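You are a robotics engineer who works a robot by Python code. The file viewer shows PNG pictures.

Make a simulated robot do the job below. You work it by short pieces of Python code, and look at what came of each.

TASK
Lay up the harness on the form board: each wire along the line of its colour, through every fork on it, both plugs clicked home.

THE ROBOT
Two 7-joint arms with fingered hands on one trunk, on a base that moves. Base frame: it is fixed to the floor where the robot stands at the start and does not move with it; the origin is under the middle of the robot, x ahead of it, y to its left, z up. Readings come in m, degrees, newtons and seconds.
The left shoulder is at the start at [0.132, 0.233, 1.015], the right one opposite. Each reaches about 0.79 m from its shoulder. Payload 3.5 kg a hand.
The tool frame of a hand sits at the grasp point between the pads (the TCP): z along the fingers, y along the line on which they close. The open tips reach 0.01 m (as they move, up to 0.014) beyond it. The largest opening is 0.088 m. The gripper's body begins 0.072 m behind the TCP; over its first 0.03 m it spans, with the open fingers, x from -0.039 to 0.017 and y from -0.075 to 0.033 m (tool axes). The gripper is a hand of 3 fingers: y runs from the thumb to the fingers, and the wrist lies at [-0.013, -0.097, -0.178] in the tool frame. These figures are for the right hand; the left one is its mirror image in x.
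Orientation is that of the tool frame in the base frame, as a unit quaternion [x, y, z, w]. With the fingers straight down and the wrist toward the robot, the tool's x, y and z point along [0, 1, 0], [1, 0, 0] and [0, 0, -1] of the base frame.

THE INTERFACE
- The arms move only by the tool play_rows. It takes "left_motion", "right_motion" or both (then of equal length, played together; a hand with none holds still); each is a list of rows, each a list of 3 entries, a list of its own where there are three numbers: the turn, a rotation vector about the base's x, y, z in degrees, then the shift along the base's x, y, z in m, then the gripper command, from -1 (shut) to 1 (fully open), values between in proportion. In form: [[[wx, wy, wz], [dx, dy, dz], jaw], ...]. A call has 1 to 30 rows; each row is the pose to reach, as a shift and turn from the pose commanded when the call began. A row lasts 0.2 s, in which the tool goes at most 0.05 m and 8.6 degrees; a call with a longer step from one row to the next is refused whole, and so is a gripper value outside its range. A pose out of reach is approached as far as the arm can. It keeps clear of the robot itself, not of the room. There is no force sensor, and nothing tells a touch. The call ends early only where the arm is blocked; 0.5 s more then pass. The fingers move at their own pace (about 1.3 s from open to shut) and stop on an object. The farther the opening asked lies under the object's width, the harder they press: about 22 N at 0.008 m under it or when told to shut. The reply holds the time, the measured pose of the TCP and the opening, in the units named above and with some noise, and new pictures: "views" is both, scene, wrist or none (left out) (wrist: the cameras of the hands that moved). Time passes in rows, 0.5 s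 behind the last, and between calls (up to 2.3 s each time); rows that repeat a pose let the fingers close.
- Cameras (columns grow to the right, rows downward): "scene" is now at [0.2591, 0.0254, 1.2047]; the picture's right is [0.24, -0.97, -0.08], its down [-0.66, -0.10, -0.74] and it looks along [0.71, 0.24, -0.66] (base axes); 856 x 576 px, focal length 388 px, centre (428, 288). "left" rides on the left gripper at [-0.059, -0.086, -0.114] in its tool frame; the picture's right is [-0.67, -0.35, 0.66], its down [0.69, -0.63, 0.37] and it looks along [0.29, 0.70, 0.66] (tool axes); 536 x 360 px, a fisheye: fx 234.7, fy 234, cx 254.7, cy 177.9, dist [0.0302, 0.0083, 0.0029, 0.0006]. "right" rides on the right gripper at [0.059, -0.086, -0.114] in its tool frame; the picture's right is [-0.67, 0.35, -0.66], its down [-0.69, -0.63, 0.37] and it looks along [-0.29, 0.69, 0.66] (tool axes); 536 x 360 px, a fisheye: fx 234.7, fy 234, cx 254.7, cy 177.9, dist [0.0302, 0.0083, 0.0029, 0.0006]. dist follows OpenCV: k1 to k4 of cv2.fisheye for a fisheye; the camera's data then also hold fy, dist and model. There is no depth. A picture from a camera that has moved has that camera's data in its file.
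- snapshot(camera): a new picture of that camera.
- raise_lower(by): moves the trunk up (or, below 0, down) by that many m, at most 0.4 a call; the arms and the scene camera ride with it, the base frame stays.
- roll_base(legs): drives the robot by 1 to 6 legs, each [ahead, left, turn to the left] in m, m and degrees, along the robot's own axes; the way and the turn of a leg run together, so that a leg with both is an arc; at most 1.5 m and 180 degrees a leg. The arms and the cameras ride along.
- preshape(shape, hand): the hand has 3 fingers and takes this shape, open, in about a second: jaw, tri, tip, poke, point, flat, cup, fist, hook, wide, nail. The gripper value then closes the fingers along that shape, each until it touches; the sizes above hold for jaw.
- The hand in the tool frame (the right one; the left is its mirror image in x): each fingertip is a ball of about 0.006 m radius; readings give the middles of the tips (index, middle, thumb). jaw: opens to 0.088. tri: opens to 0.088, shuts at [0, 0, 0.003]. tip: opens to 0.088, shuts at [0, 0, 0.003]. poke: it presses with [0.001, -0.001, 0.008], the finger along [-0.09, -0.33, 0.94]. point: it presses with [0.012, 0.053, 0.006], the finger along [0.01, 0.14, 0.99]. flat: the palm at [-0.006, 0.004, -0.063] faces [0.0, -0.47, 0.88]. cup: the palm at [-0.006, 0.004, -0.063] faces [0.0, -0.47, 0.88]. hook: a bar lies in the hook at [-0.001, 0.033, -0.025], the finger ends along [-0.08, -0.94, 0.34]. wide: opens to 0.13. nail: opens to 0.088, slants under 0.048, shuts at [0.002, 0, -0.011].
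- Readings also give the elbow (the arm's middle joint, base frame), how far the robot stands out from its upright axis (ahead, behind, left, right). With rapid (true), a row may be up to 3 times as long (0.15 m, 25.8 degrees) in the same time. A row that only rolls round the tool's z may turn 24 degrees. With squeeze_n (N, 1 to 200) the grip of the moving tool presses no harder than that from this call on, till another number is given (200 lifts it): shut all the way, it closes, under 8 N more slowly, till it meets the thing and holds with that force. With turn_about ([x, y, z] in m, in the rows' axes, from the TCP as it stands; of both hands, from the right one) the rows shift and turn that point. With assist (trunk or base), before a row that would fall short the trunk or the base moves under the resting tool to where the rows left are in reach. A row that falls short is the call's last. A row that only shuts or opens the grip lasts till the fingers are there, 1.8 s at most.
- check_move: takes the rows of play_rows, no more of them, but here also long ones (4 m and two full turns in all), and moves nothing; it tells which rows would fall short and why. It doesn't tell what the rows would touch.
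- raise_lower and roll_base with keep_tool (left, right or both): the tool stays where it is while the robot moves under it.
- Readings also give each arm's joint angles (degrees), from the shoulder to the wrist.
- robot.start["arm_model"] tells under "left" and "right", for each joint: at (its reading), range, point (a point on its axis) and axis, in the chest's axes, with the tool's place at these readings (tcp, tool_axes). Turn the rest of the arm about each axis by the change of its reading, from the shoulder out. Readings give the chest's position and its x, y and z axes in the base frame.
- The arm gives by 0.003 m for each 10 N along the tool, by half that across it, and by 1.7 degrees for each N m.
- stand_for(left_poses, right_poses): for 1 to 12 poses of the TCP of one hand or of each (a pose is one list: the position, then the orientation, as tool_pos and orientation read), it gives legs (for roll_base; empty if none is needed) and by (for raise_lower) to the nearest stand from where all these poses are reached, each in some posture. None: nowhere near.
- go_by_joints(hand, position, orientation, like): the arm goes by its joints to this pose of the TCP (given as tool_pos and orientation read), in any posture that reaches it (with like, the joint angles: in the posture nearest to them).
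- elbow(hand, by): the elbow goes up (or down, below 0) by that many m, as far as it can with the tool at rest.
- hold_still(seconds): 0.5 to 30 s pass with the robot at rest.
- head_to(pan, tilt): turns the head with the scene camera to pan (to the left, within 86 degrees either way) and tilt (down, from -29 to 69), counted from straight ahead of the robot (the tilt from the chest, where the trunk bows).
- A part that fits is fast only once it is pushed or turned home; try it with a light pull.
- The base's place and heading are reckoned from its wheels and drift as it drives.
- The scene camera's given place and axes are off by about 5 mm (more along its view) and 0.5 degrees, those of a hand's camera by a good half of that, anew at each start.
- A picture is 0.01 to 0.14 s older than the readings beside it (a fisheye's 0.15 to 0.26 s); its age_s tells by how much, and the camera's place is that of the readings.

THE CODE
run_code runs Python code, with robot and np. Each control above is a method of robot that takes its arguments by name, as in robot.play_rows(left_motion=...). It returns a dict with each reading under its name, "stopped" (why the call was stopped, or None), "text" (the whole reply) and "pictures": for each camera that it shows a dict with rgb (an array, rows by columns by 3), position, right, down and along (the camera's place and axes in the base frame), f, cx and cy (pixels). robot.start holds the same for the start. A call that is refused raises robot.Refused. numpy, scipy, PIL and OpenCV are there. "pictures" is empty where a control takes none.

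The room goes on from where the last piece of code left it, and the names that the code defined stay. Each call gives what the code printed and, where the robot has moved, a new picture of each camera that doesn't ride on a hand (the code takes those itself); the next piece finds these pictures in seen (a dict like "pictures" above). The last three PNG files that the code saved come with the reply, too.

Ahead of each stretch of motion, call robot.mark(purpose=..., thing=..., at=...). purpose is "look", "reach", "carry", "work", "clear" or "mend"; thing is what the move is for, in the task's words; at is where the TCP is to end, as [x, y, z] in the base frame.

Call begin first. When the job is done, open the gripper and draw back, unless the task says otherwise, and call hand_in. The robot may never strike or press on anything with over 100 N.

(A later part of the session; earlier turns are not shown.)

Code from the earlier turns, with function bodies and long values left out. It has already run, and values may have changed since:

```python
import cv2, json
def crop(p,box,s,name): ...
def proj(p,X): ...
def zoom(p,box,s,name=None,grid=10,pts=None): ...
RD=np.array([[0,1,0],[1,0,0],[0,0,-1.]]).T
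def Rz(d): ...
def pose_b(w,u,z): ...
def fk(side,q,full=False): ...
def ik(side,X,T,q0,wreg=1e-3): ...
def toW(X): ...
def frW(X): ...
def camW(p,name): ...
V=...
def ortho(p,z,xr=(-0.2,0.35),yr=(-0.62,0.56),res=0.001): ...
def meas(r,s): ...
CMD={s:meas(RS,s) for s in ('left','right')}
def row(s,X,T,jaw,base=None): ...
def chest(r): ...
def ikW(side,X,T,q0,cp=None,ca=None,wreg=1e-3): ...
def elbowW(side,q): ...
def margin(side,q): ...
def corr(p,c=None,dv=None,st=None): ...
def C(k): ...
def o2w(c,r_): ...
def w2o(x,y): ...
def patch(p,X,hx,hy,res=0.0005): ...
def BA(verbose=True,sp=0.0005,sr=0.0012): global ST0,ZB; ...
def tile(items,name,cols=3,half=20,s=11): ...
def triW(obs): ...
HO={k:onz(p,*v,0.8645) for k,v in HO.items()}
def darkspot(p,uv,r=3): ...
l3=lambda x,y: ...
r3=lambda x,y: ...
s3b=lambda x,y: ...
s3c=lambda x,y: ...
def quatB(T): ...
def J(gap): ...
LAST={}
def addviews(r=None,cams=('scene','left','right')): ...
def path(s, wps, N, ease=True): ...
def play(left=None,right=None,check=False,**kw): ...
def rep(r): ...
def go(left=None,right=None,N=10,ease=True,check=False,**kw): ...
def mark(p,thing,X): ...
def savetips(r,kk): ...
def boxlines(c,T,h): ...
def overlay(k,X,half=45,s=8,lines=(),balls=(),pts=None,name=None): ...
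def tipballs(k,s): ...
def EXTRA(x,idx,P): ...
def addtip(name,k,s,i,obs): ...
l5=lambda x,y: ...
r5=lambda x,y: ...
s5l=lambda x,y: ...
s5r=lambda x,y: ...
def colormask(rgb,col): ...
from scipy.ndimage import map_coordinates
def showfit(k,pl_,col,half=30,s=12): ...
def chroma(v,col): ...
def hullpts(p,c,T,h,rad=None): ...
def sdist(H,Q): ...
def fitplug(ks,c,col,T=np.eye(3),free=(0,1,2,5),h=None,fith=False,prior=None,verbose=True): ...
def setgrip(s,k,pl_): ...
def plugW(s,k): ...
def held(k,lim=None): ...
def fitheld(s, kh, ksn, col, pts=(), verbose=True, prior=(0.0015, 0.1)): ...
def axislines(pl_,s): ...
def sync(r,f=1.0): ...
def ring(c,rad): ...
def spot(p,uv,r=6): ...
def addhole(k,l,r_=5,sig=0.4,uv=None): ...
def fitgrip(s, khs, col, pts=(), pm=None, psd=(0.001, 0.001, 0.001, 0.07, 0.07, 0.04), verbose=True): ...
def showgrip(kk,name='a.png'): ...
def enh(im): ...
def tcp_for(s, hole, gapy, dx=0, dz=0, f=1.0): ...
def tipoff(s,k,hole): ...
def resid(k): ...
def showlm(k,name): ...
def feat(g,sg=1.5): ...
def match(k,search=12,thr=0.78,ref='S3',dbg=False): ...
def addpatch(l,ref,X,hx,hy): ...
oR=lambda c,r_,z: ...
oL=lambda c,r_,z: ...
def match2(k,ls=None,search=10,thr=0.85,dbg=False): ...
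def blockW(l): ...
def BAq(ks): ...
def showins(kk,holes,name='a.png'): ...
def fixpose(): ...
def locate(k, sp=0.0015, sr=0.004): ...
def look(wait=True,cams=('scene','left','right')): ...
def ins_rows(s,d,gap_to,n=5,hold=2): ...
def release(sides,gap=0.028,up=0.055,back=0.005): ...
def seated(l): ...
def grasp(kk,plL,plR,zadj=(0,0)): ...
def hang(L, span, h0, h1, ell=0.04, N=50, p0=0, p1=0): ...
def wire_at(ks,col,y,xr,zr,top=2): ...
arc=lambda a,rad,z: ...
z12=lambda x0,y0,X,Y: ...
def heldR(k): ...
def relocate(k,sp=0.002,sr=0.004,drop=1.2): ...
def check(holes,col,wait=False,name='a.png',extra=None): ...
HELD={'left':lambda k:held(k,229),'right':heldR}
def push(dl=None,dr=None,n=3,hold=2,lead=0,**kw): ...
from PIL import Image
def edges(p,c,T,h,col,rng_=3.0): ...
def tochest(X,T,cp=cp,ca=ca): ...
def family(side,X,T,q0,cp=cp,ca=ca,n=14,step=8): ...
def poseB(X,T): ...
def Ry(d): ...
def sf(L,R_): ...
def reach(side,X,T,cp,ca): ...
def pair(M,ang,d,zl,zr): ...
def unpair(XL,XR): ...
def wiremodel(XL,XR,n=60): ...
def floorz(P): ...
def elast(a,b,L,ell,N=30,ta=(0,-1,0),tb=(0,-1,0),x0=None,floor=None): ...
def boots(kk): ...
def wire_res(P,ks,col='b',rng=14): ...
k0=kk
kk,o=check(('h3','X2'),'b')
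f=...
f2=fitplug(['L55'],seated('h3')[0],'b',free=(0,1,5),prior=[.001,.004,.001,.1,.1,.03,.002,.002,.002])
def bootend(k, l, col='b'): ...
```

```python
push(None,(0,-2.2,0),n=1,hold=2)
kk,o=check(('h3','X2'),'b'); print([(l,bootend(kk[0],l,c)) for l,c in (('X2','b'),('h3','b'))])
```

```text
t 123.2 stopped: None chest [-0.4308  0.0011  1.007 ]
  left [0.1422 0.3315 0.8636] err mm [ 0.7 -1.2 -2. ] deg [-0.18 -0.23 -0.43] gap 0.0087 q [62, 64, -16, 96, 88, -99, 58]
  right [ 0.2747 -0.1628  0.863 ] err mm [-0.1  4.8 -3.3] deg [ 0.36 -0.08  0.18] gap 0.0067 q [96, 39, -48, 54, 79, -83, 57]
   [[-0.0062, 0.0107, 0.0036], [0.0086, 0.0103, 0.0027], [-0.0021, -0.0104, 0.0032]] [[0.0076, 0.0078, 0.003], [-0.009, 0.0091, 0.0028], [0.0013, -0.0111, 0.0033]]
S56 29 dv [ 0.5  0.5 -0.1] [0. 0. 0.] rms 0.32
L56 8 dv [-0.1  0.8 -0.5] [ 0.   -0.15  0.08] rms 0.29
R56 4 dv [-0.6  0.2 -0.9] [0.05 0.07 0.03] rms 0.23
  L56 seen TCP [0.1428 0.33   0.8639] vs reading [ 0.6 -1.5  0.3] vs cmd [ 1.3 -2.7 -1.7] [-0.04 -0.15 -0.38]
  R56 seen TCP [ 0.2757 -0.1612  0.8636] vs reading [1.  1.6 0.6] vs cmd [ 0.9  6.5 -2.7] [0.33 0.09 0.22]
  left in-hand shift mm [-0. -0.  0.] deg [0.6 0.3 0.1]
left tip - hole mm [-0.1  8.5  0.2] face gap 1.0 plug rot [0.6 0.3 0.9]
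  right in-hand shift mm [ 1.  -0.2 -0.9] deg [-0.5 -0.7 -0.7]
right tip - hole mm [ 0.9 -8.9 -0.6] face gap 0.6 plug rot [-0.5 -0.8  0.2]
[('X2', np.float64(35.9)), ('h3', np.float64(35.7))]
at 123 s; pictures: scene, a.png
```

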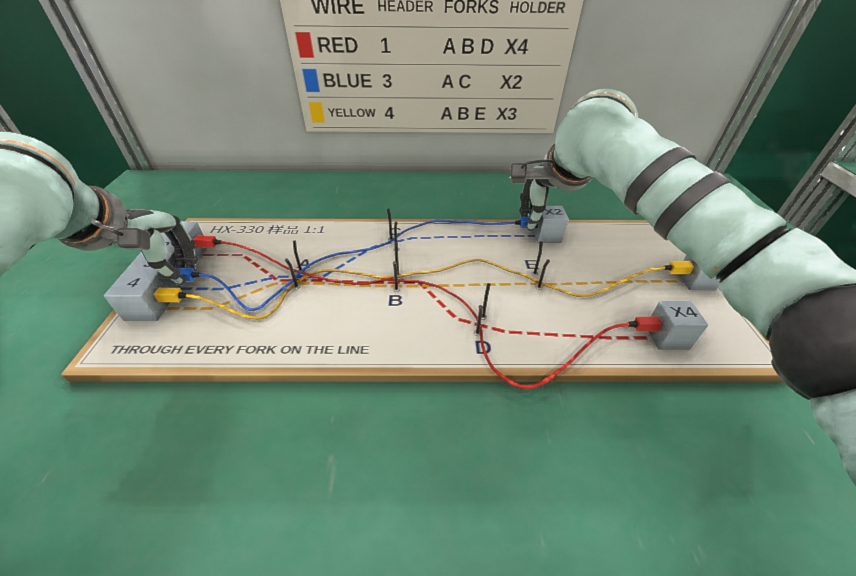

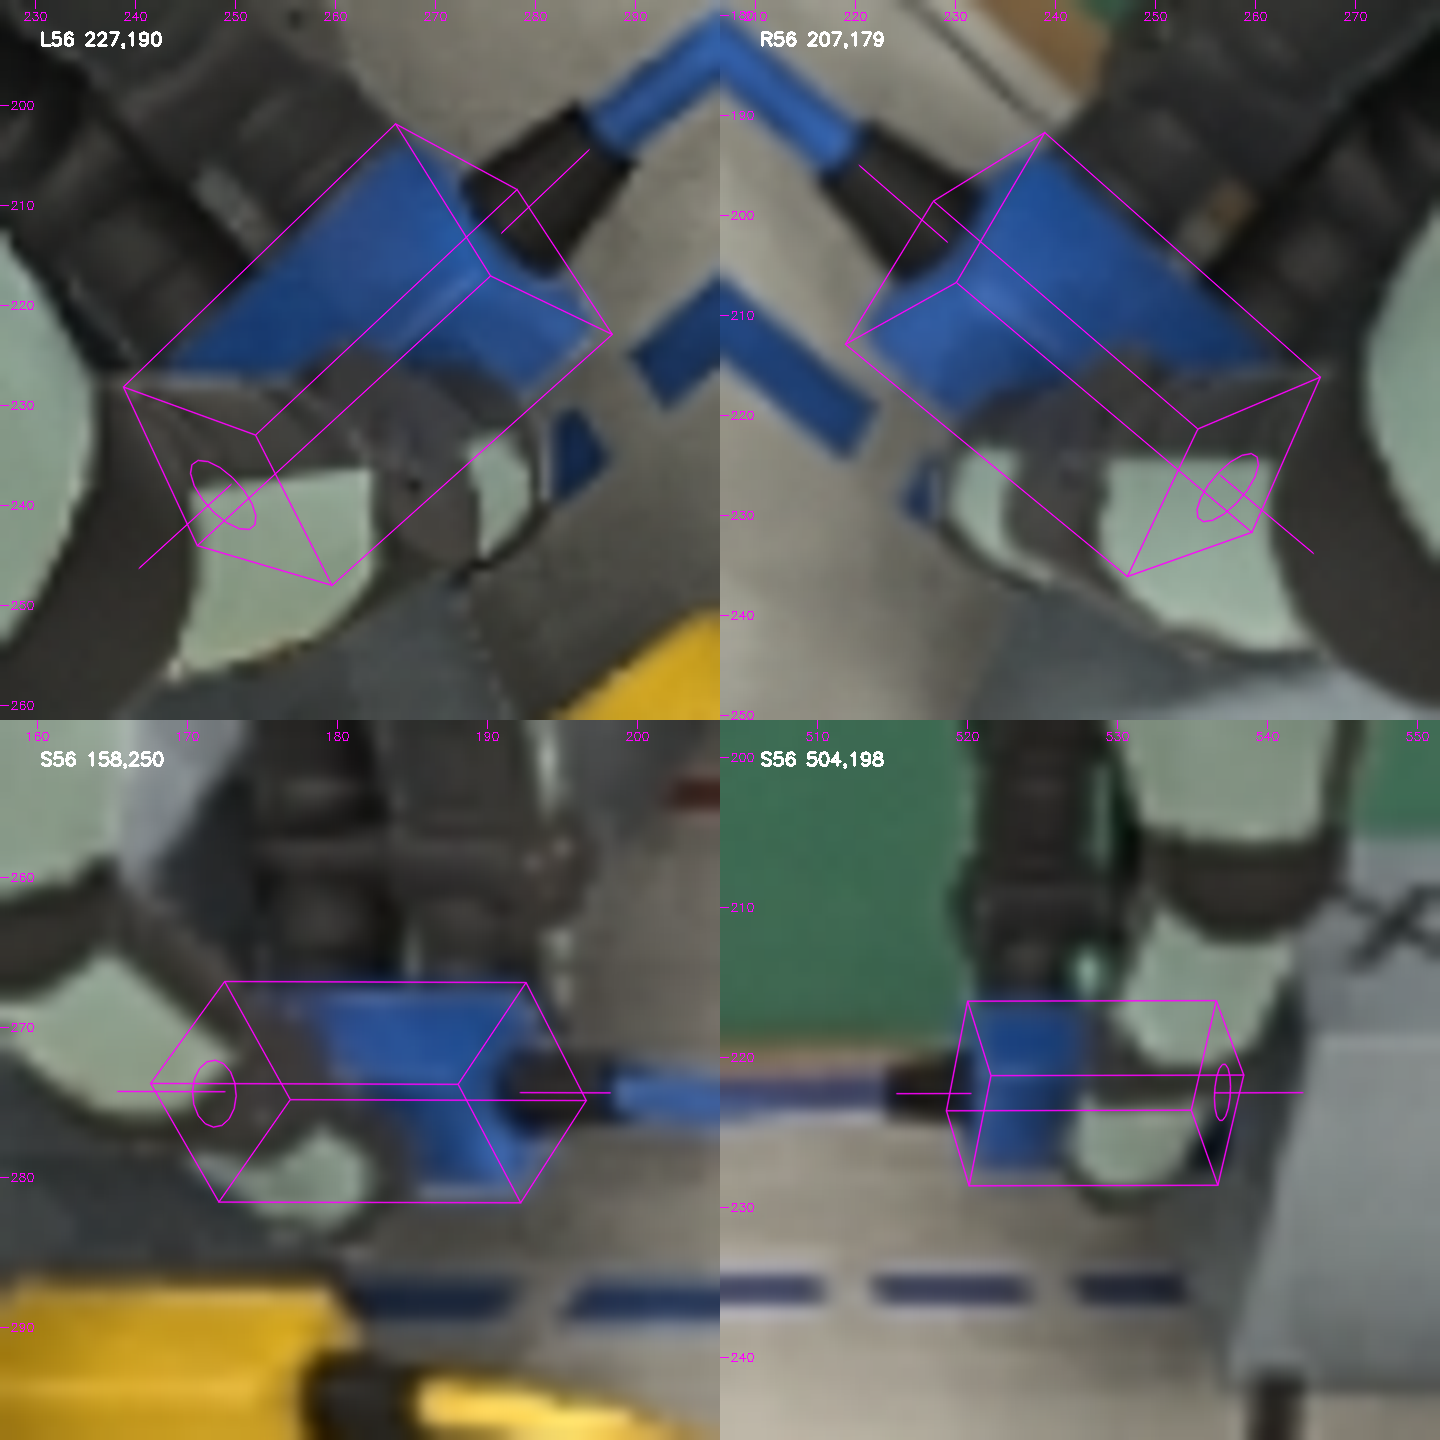

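```python
mark('work','blue plugs, light pull',CMD['right'][0]+[0,0.013,0])
push((0,-10.5,0),(0,13,0),n=3,hold=2)
kk=look(False); print([(l,bootend(kk[0],l,c)) for l,c in (('X2','b'),('h3','b'))])
for s,k,l,sg in (('left',kk[1],'h3',1),('right',kk[2],'X2',-1)):
    HELD[s](k); f=fitplug([k],seated(l)[0]-[0,sg*0.001,0],'b',free=(0,1,5),prior=[.001,.004,.001,.1,.1,.03,.002,.002,.002]); print('gap',np.round((seated(l)[0]-f[0])*1000*sg,1)); setgrip(s,k,f)
showins(kk,('h3','X2'))
```

```text
t 124.3 stopped: None chest [-0.4316  0.0011  1.0071]
  left [0.1415 0.3269 0.8648] err mm [ 0.   4.7 -0.8] deg [ 0.26 -0.05  0.14] gap 0.0087 q [62, 64, -17, 96, 88, -100, 60]
  right [ 0.2744 -0.1575  0.8644] err mm [-0.4 -2.8 -1.9] deg [-0.19  0.1  -0.39] gap 0.0063 q [97, 38, -49, 53, 78, -84, 58]
   [[-0.005, 0.01, 0.0024], [0.0099, 0.0106, 0.0035], [0.0023, -0.0105, 0.0021]] [[0.0076, 0.0078, 0.003], [-0.009, 0.0091, 0.0028], [-0.0034, -0.0119, 0.0033]]
S57 28 dv [ 0.6  0.5 -0.1] [ 0.    0.01 -0.  ] rms 0.29
L57 9 dv [-1.3  0.9 -0.7] [ 0.06 -0.09  0.04] rms 0.29
R57 3 dv [ 0.8  0.6 -0.7] [ 0.01 -0.    0.1 ] rms 0.28
  L57 seen TCP [0.1416 0.3259 0.8641] vs reading [ 0.1 -1.  -0.7] vs cmd [ 0.2  3.7 -1.5] [ 0.33 -0.13  0.06]
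  R57 seen TCP [ 0.2753 -0.1572  0.8634] vs reading [ 0.8  0.3 -1. ] vs cmd [ 0.5 -2.6 -2.9] [-0.11  0.04 -0.33]
[('X2', np.float64(35.7)), ('h3', np.float64(34.2))]
['L57'] [70] c [0.1428 0.3305 0.8605] rot [ 0.   0.  -2.8] h [0.007  0.0133 0.007 ] rms 0.25
gap [0.8 1.5 0. ]
left [0.0047 0.001  0.0036]
['R57'] [52] c [ 0.2745 -0.1597  0.8605] rot [0.  0.  3.7] h [0.007  0.0133 0.007 ] rms 0.19
gap [-0.5  1.1 -0. ]
right [-0.0026 -0.0007  0.0028]
at 124 s; pictures: scene, a.png
```

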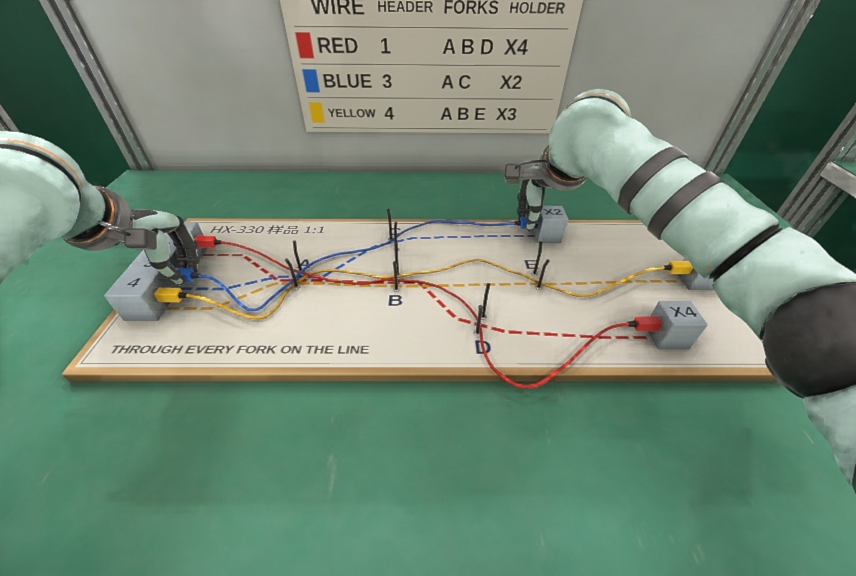

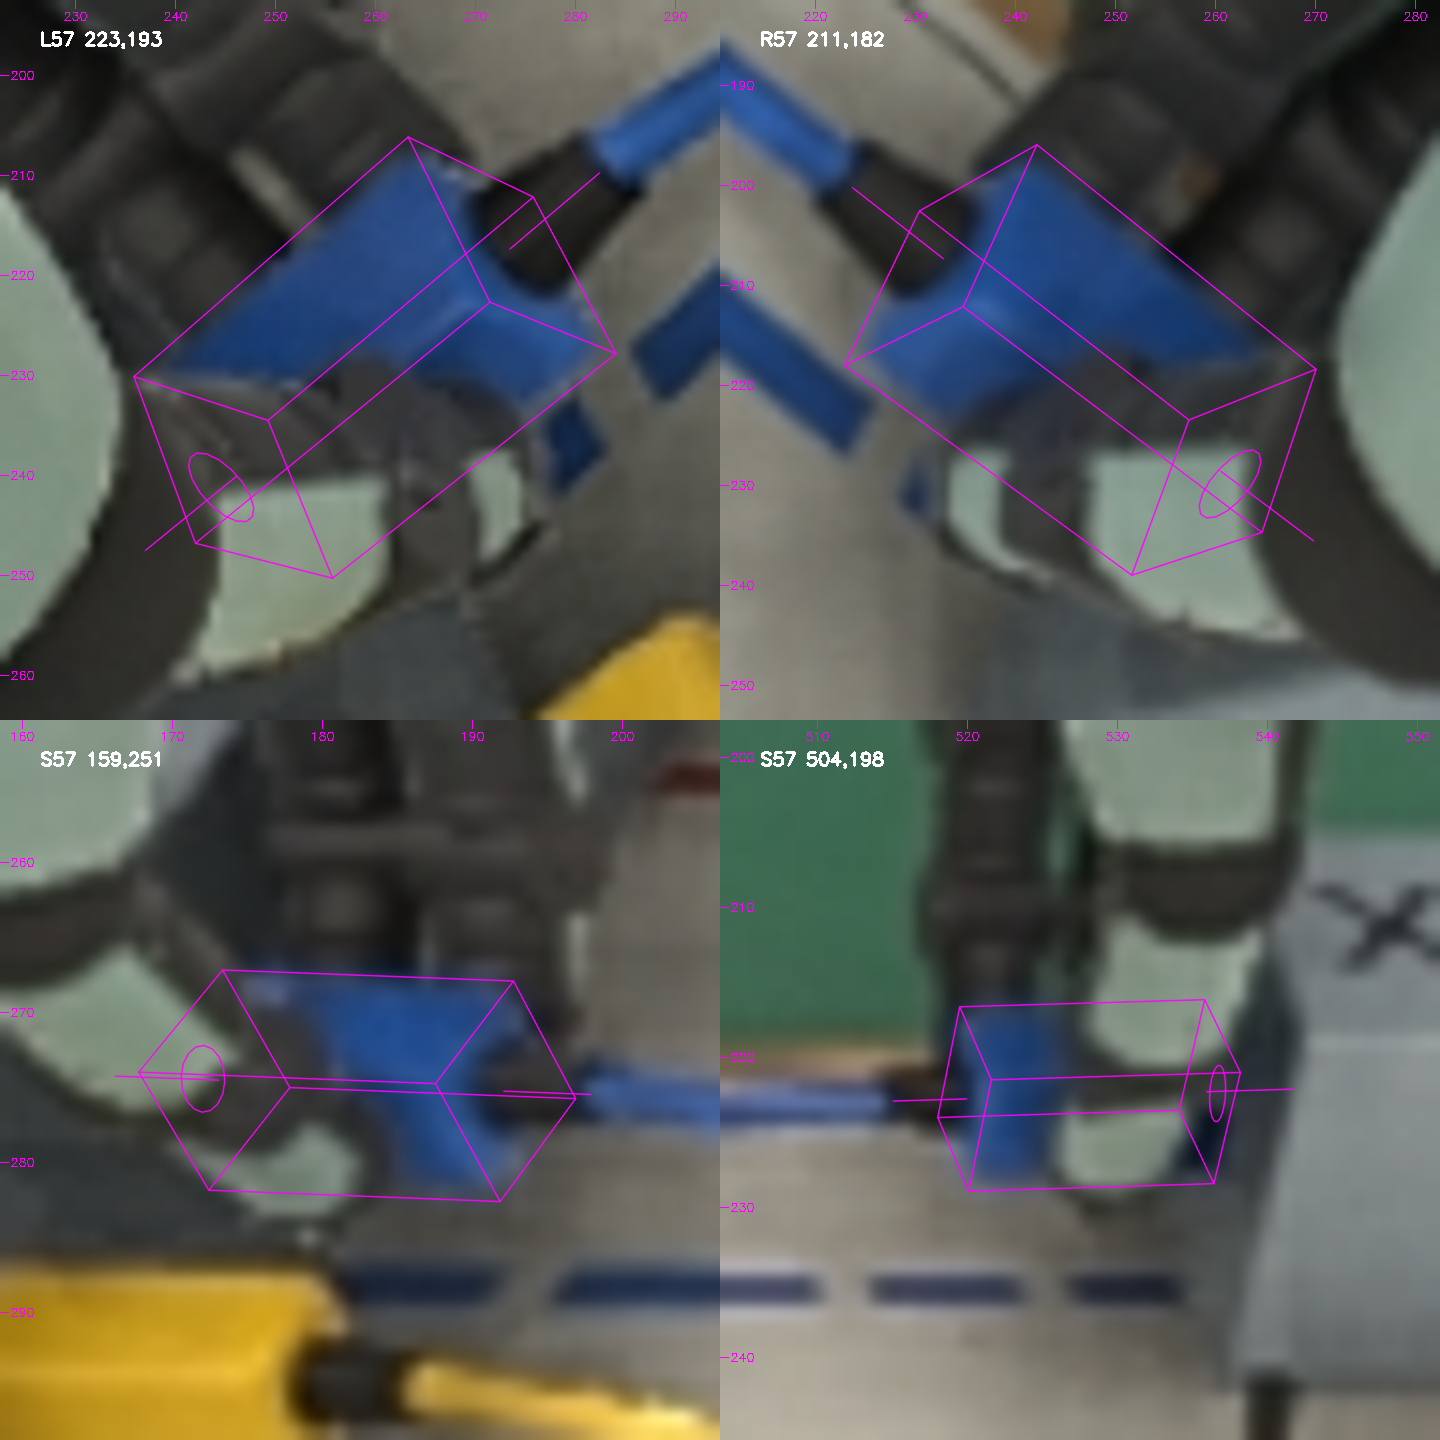

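```python
mark('clear','blue plugs',CMD['right'][0]+[0,0,0.06])
P={}
for s,pr,gp in (('left',0.005,0.023),('right',0.006,0.026)):
    sg=1 if s=='left' else -1; X0,T0=CMD[s]; Xn=X0+[0,sg*0.0028,0]
    P[s]=[(X0+[0,sg*pr,0],T0,-1),(Xn,T0,-1),(Xn,T0,J(gp))]+[(Xn+[0,-sg*0.012*t,0.06*t],T0,J(gp+0.008*t*t)) for t in (0.12,0.4,0.75,1.0,1.0,1.0)]
r=play(P['left'],P['right'])
kk=look(False)
for k,l,s in ((kk[1],'h3',1),(kk[2],'X2',-1)):
    V[k]['pin']=s
    f=fitplug([k],seated(l)[0],'b',free=(0,1,5)); print(l,'gap',np.round((seated(l)[0]-f[0])*1000*s,1))
print([(l,bootend(kk[0],l,c)) for l,c in (('X2','b'),('X3','y'),('X4','r'),('h3','b'),('h4','y'),('h1','r'))])
ims=[np.vstack([enh(overlay(k,seated(l)[0],36,10)),enh(overlay(kk[0],seated(l)[0],36,10))]) for k,l in ((kk[1],'h3'),(kk[2],'X2'))]
Image.fromarray(np.hstack(ims)).save('b.png')
Image.fromarray(np.vstack([enh(V[kk[1]]['rgb']),enh(V[kk[2]]['rgb'])])).resize((1072,1440),Image.LANCZOS).save('h2.png')
```

```text
t 127.2 stopped: None chest [-0.4322  0.0004  1.0087]
  left [0.1434 0.315  0.9245] err mm [ 1.9  2.1 -1.1] deg [ 0.26 -0.06 -0.02] gap 0.0277 q [71, 65, -18, 94, 95, -108, 64]
  right [ 0.2746 -0.1449  0.9231] err mm [-0.2  0.5 -3.2] deg [-0.01  0.23 -0.23] gap 0.0312 q [103, 36, -47, 49, 81, -90, 58]
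S58 31 dv [0.4 0.5 0. ] [ 0.01  0.01 -0.01] rms 0.33
L58 9 dv [-0.3  0.6 -1.2] [ 0.06 -0.15 -0.02] rms 0.28
R58 3 dv [ 0.   0.6 -0.1] [0.05 0.01 0.11] rms 0.23
  L58 seen TCP [0.1426 0.3141 0.9241] vs reading [-0.7 -1.  -0.4] vs cmd [ 1.2  1.1 -1.5] [ 0.3  -0.15 -0.1 ]
  R58 seen TCP [ 0.275  -0.1436  0.9233] vs reading [0.5 1.4 0.2] vs cmd [ 0.2  1.9 -3.1] [-0.02  0.04 -0.11]
['L58'] [55] c [0.1428 0.3309 0.8605] rot [ 0.   0.  -1.4] h [0.007  0.0133 0.007 ] rms 0.32
h3 gap [0.8 1.1 0. ]
['R58'] [53] c [ 0.2742 -0.1596  0.8605] rot [0.  0.  2.1] h [0.007  0.0133 0.007 ] rms 0.24
X2 gap [-0.8  1.2 -0. ]
[('X2', np.float64(35.9)), ('X3', np.float64(34.9)), ('X4', np.float64(36.5)), ('h3', np.float64(35.1)), ('h4', np.float64(35.3)), ('h1', np.float64(35.3))]
at 127 s; pictures: scene, b.png, h2.png
```

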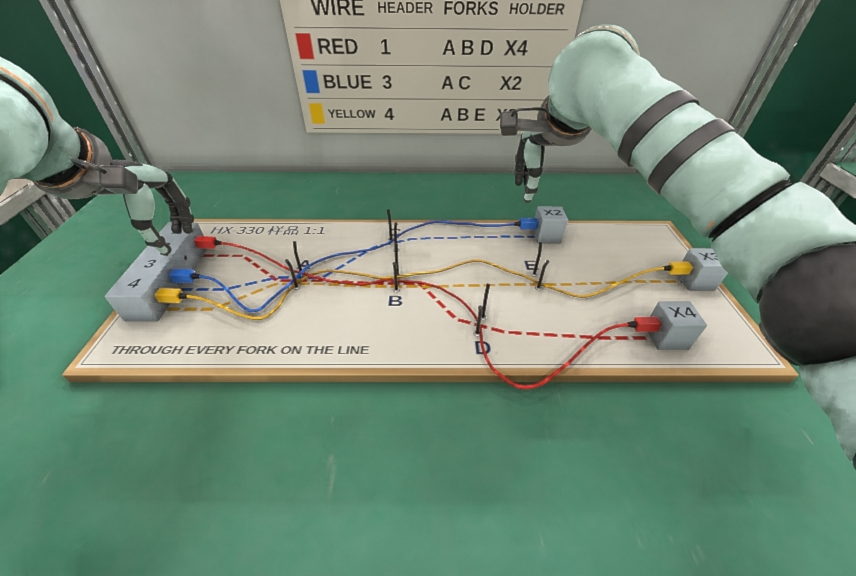

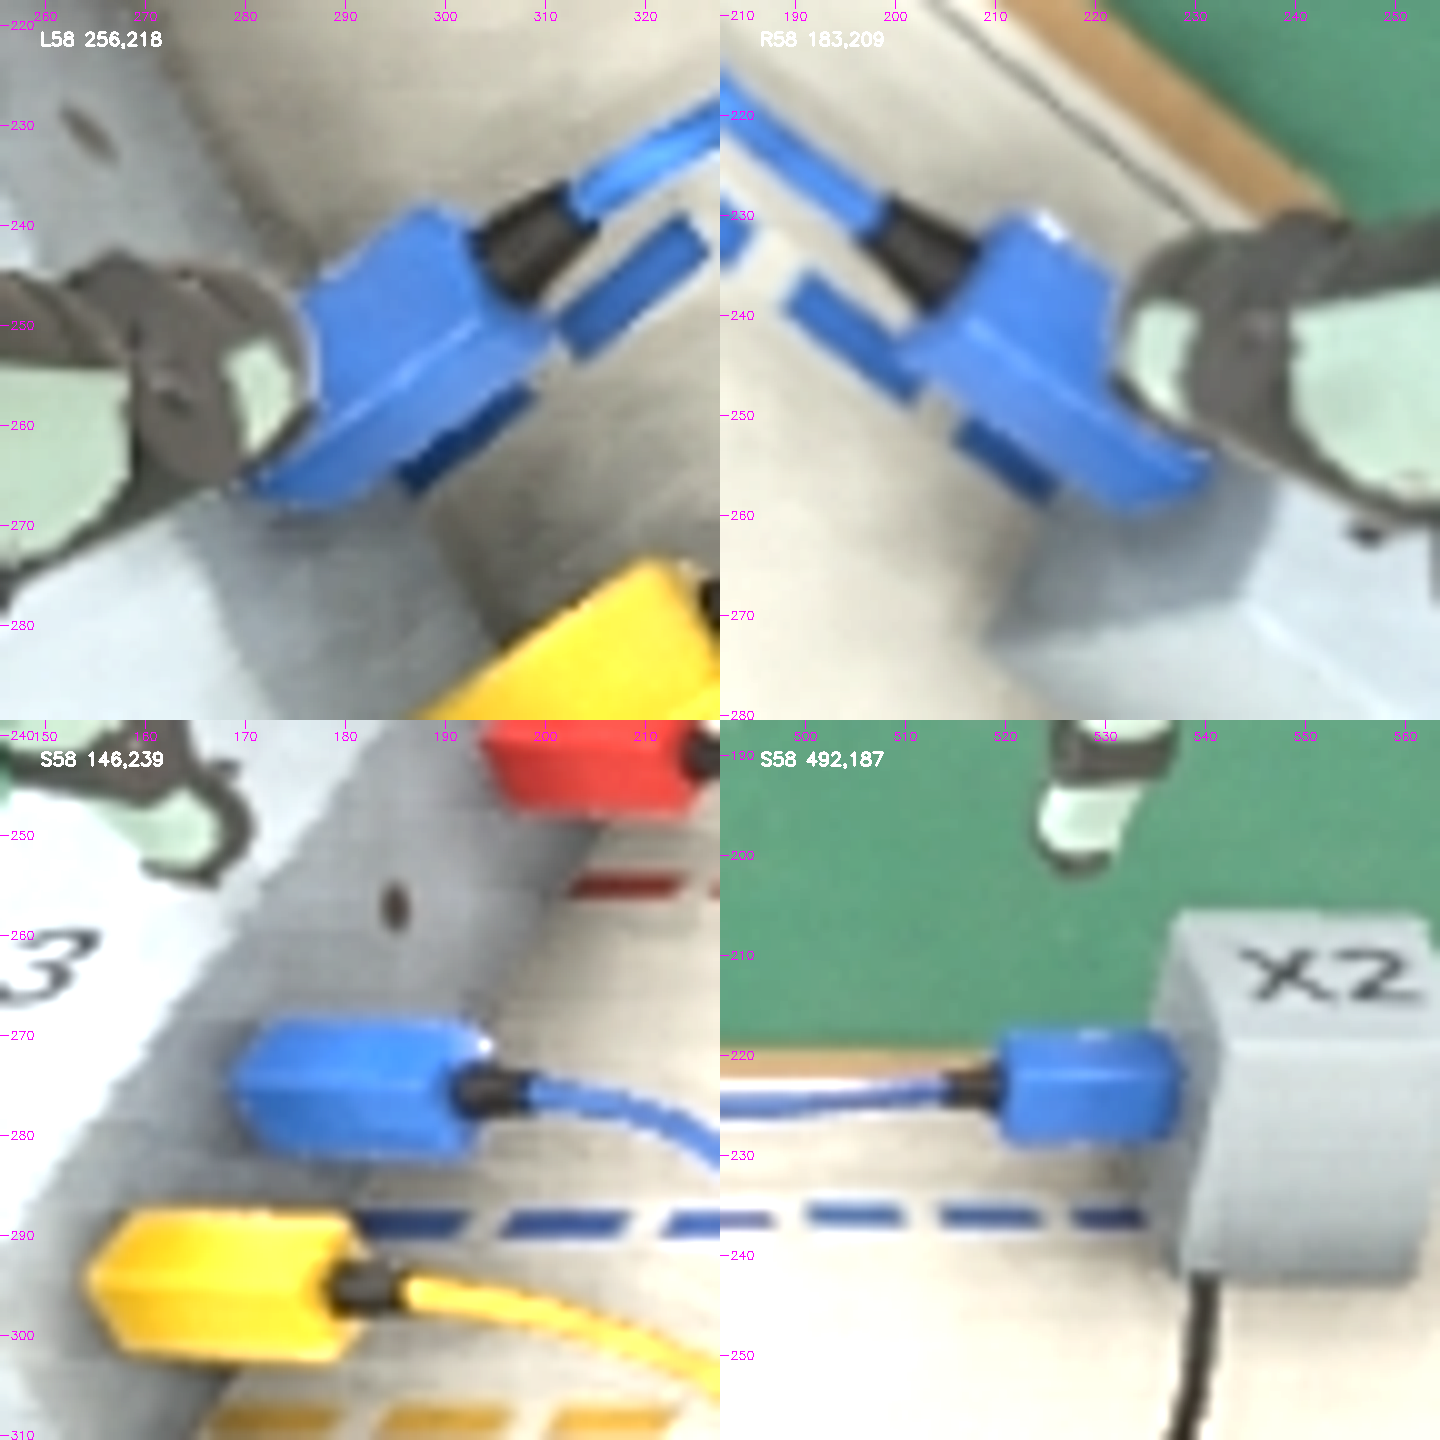

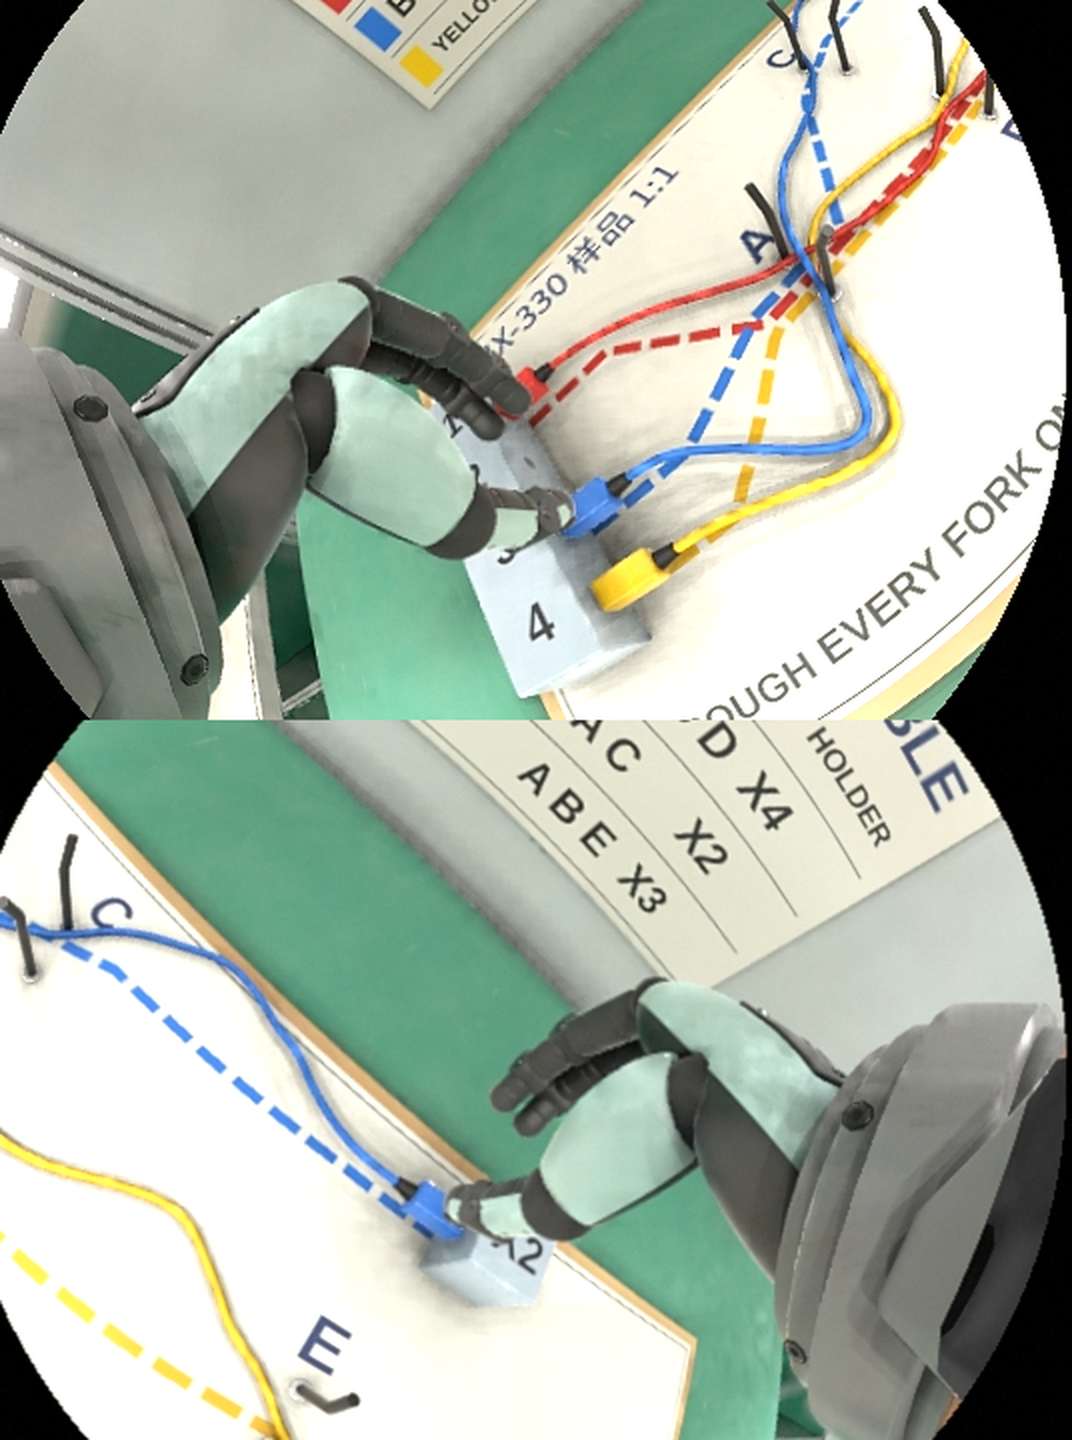

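```python
def topview(k,name,z=0.838,xr=(-0.06,0.35),yr=(-0.45,0.43),res=0.0005):
    im=enh(ortho(C(k),z,xr,yr,res)).copy()
    for x in np.arange(-0.05,0.351,0.05):
        v=int((xr[1]-x)/res); cv2.line(im,(0,v),(im.shape[1],v),(150,150,150),1); cv2.putText(im,'%.2f'%x,(2,v-2),0,0.45,(0,0,0),1)
    for y in np.arange(-0.4,0.41,0.05):
        u=int((yr[1]-y)/res); cv2.line(im,(u,0),(u,im.shape[0]),(150,150,150),1); cv2.putText(im,'%.2f'%y,(u+2,12),0,0.45,(0,0,0),1)
    Image.fromarray(im).save(name)
topview(kk[0],'top.png')
crop(V[kk[0]],(380,240,720,410),5,'s.png')
Image.fromarray(enh(V['R43']['rgb'])).resize((1608,1080),Image.LANCZOS).save('h2.png')
```

```text
at 127 s; pictures: top.png, s.png, h2.png
```

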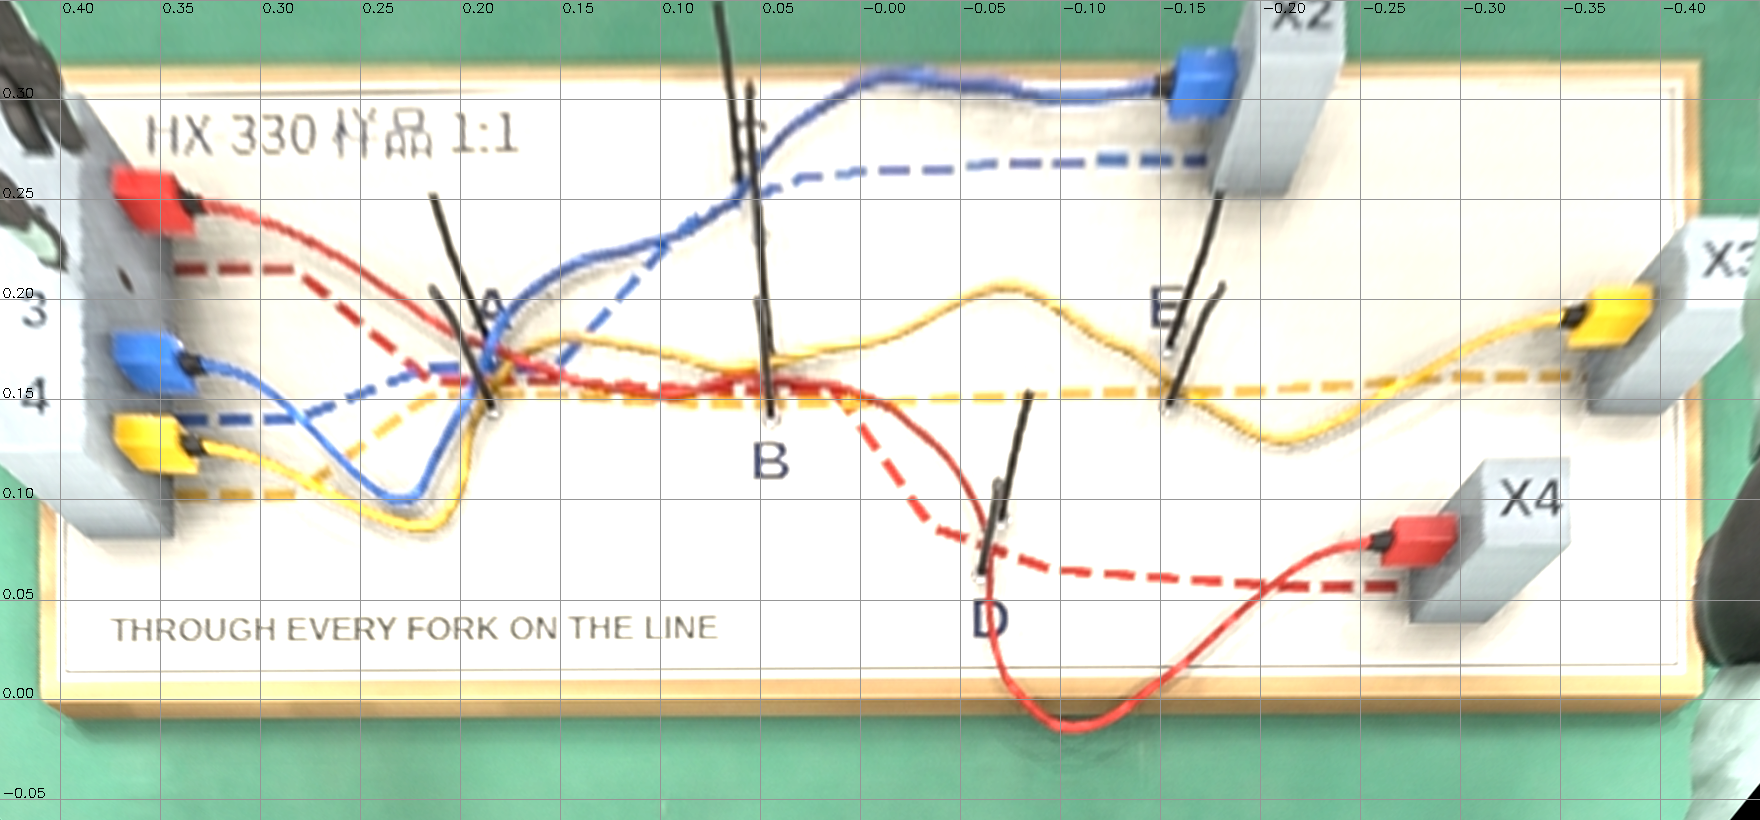

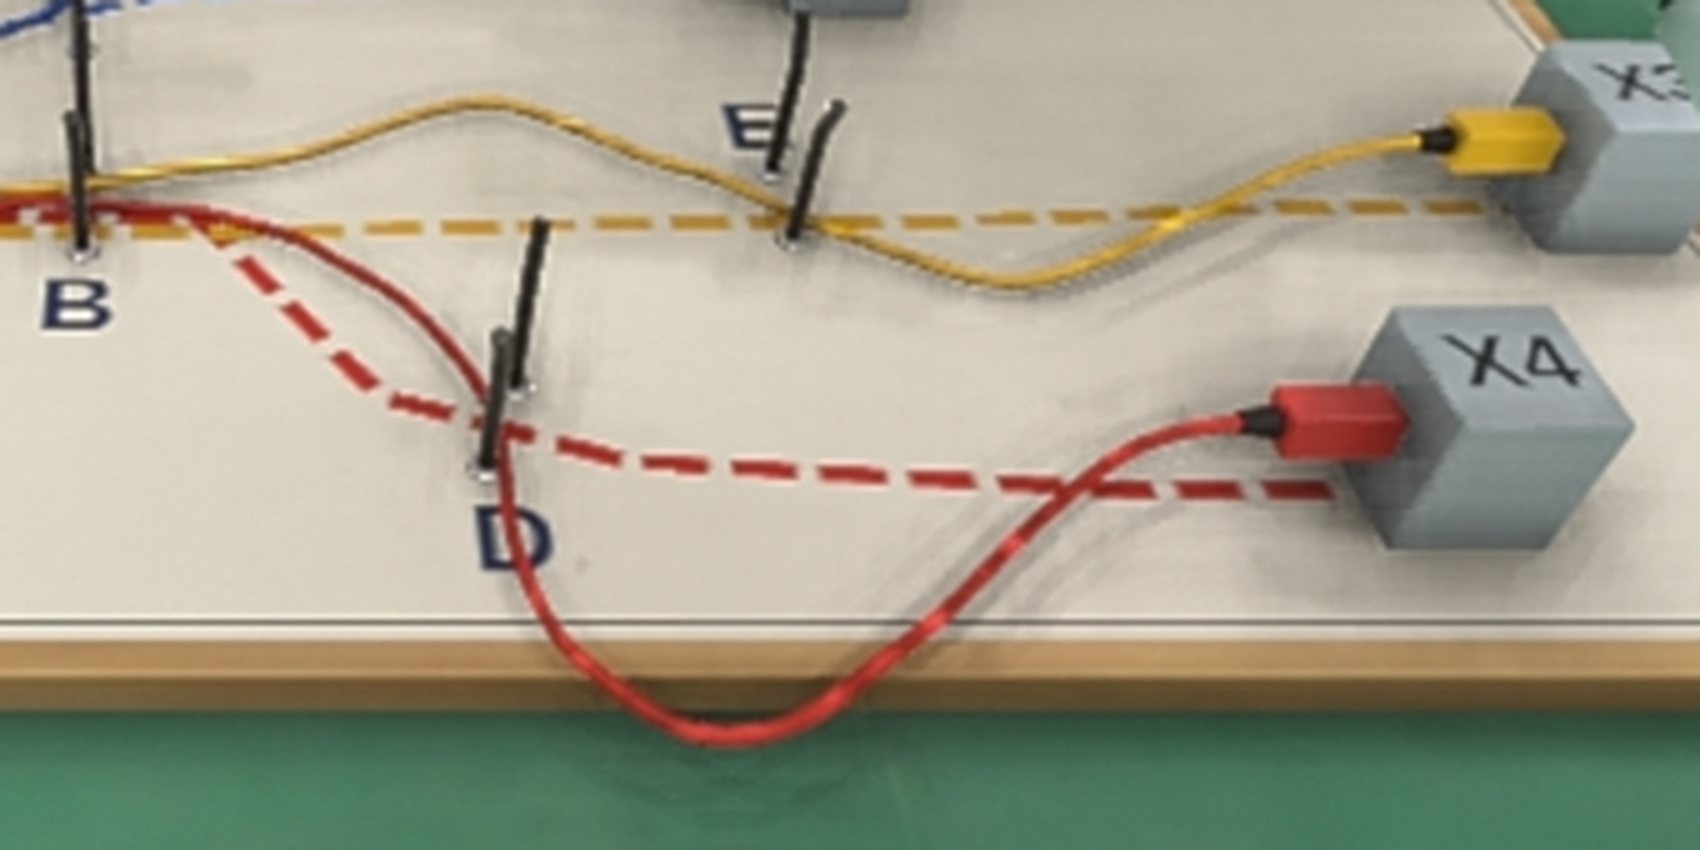

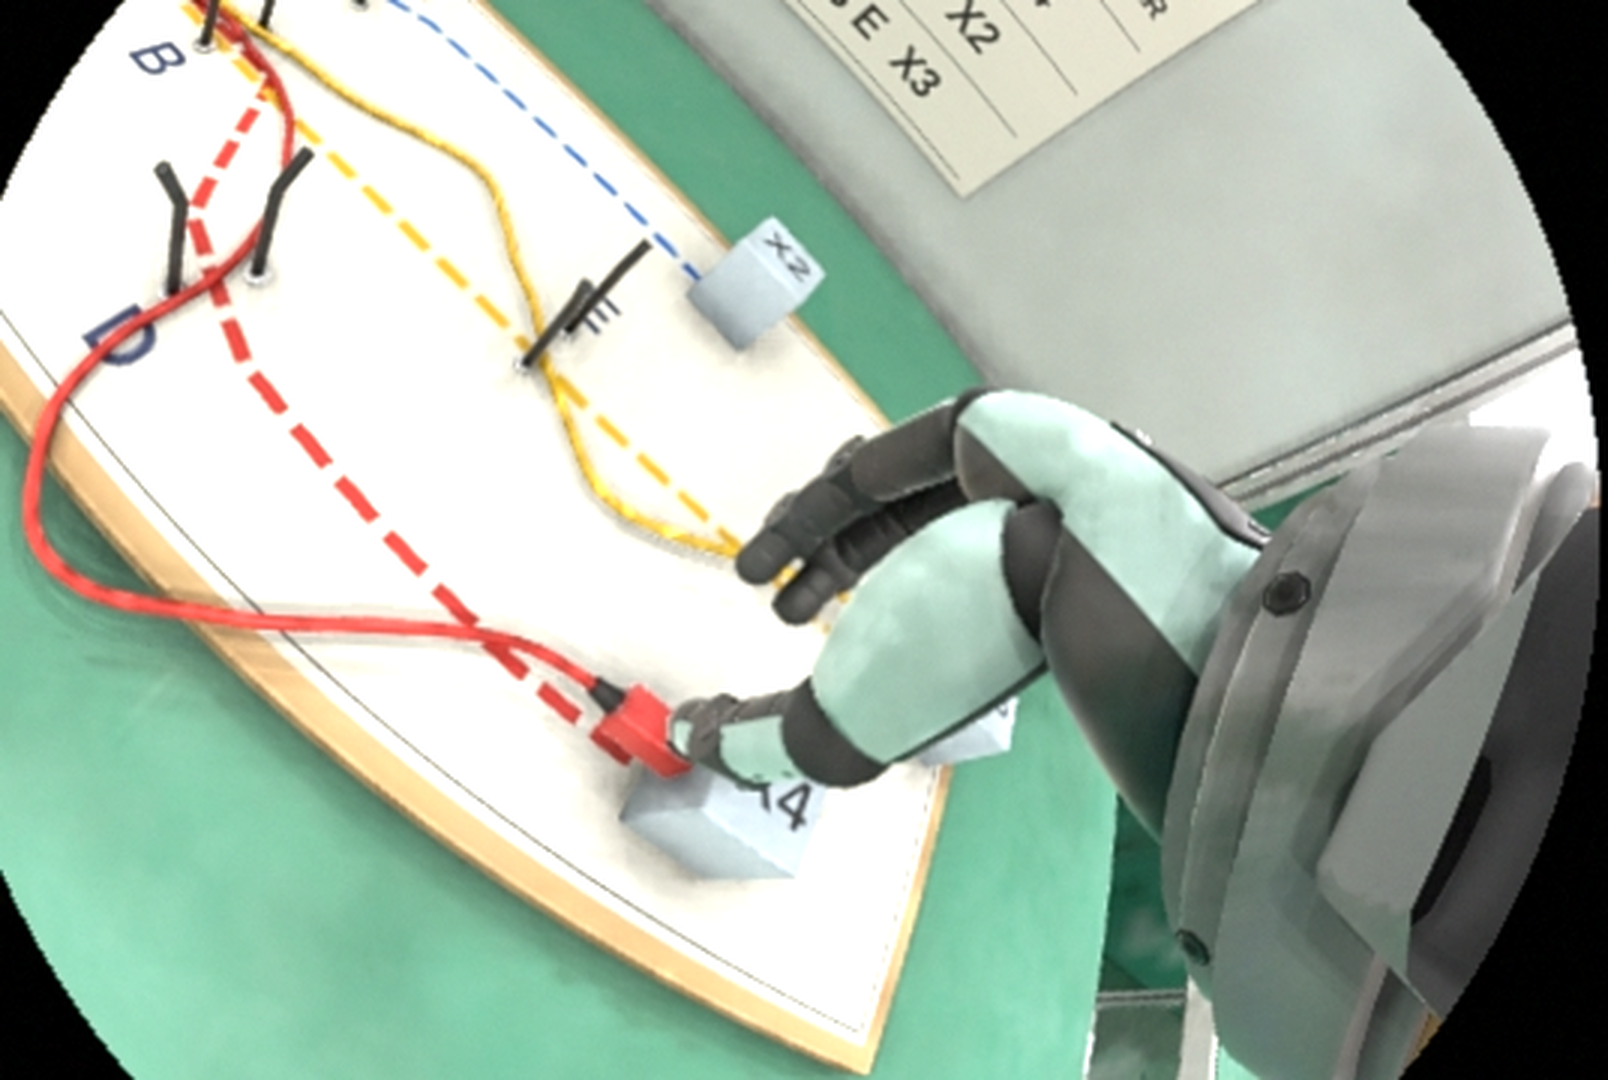

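```python
for y in (-0.08,-0.095,-0.105,-0.115,-0.13,-0.16): print(y,wire_at(['S58','R43','S43'],'r',y,(-0.04,0.04),(0.825,0.86)))
Rw=[((0.17,-0.135,0.935),RD,J(0.02)),((0.03,-0.115,0.915),RD,-1),((-0.034,-0.106,0.885),RD,-1),((-0.040,-0.105,0.858),RD,-1)]
Lw=[((0.11,0.34,0.955),RD,J(0.05)),((0.03,0.42,0.99),RD,J(0.07))]
Rr=path('right',Rw,12); Lr=path('left',Lw,12)
print(max(np.linalg.norm(a[0]-b[0]) for a,b in zip(Rr[1:],Rr)))
ext=[(np.array([x,-0.103,0.8475]),RD,-1) for x in (-0.035,-0.01,0.012)]
play(Lr+Lr[-1:]*3,Rr+ext,check=True)
cp2,ca2=chest(LAST['r']); q=np.array(LAST['r']['right_joint angles'])
for a in Rr+ext:
    q,e=ikW('right',a[0],a[1],q,cp2,ca2); print(a[0].round(3),np.round(q),(cp2+ca2@fk('right',q,True)[2][3]).round(3))
```

```text
-0.08 (array([ 0.005, -0.08 ,  0.835]), 0.96, ['S58', 'R43', 'S43'])
-0.095 (array([-0.009, -0.095,  0.838]), 0.95, ['S58', 'R43', 'S43'])
-0.105 (array([-0.013, -0.105,  0.839]), 0.95, ['S58', 'R43', 'S43'])
-0.115 (array([-0.013, -0.115,  0.841]), 0.95, ['S58', 'R43', 'S43'])
-0.13 (array([-0.007, -0.13 ,  0.844]), 0.99, ['S58', 'R43', 'S43'])
-0.16 (array([ 0.022, -0.16 ,  0.825]), 0.95, ['S58', 'R43', 'S43'])
0.038547779337275954
['every row is in reach']
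[ 0.26  -0.144  0.929] [102.  38. -47.  54.  82. -93.  62.] [-0.077 -0.294  1.019]
[ 0.238 -0.142  0.932] [100.  42. -48.  64.  84. -97.  68.] [-0.082 -0.314  1.015]
[ 0.21  -0.139  0.934] [  99.   45.  -48.   74.   87. -102.   76.] [-0.088 -0.334  1.014]
[ 0.177 -0.136  0.935] [  98.   49.  -49.   85.   91. -106.   84.] [-0.096 -0.354  1.015]
[ 0.14  -0.131  0.934] [  97.   53.  -51.   95.   94. -110.   93.] [-0.104 -0.372  1.019]
[ 0.102 -0.126  0.929] [  97.   57.  -52.  105.   98. -112.  101.] [-0.113 -0.387  1.024]
[ 0.065 -0.12   0.923] [  98.   59.  -54.  114.  100. -114.  110.] [-0.119 -0.397  1.03 ]
[ 0.03  -0.115  0.915] [  98.   61.  -56.  122.  103. -116.  118.] [-0.124 -0.404  1.037]
[-0.005 -0.11   0.905] [ 100.   63.  -59.  130.  104. -118.  126.] [-0.127 -0.406  1.043]
[-0.03  -0.107  0.891] [ 100.   62.  -61.  135.  104. -119.  133.] [-0.126 -0.406  1.043]
[-0.038 -0.105  0.874] [  99.   62.  -63.  137.  102. -119.  135.] [-0.125 -0.405  1.034]
[-0.04  -0.105  0.858] [  96.   61.  -64.  138.   99. -119.  136.] [-0.124 -0.404  1.023]
[-0.035 -0.103  0.848] [  95.   60.  -64.  137.   96. -119.  135.] [-0.122 -0.403  1.013]
[-0.01  -0.103  0.848] [  93.   59.  -63.  132.   94. -116.  129.] [-0.122 -0.402  1.006]
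[ 0.012 -0.103  0.848] [  92.   58.  -62.  127.   92. -114.  124.] [-0.12 -0.4   1.  ]
at 127 s; pictures: scene
```

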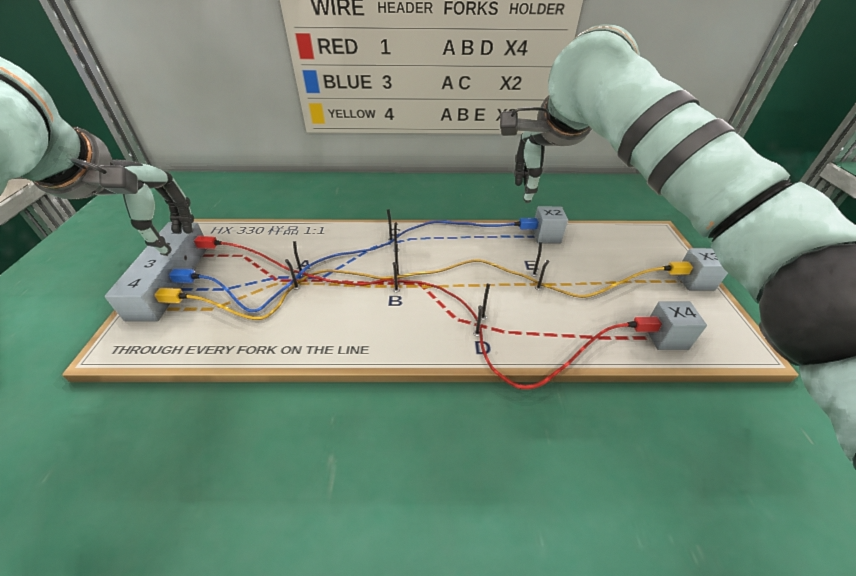

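```python
Rw=[((0.17,-0.135,0.935),RD,J(0.02)),((0.03,-0.115,0.915),RD,J(0.004)),((-0.032,-0.106,0.885),RD,J(0.004)),((-0.037,-0.104,0.848),RD,J(0.004))]
Rr=path('right',Rw,13); Lr=path('left',Lw,13)
mark('reach','red wire, slack loop',Rr[-1][0])
r=play(Lr+Lr[-1:]*2,Rr+Rr[-1:]*2,squeeze_n=10); print(r['right_fingertips'])
kk=look(False)
Image.fromarray(enh(V[kk[2]]['rgb'])).resize((1608,1080),Image.LANCZOS).save('h2.png')
```

```text
t 131.2 stopped: None chest [-0.4338  0.001   1.0079]
  left [0.0315 0.4216 0.9898] err mm [ 1.5  1.6 -0.2] deg [ 0.14 -0.19 -0.36] gap 0.0701 q [45, 89, 10, 104, 116, -108, 59]
  right [-0.0364 -0.105   0.8442] err mm [ 0.6 -1.  -3.8] deg [0.03 0.16 0.21] gap 0.0024 q [94, 61, -64, 138, 96, -119, 136]
[[0.0047, 0.0076, 0.0045], [-0.0087, 0.0077, 0.003], [-0.0012, -0.0079, 0.0033]]
S59 31 dv [0.6 0.3 0.2] [0.02 0.03 0.01] rms 0.27
L59 15 dv [-0.2 -0.5 -0.2] [-0.07 -0.04 -0.03] rms 0.14
R59 4 dv [-1.5 -0.2 -0.2] [-0.07 -0.01  0.  ] rms 0.19
  L59 seen TCP [0.0313 0.4215 0.9888] vs reading [-0.1 -0.1 -1. ] vs cmd [ 1.3  1.5 -1.2] [ 0.03 -0.17 -0.3 ]
  R59 seen TCP [-0.0386 -0.1053  0.8448] vs reading [-2.2 -0.2  0.6] vs cmd [-1.6 -1.3 -3.2] [0.06 0.05 0.1 ]
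at 131 s; pictures: scene, h2.png
```

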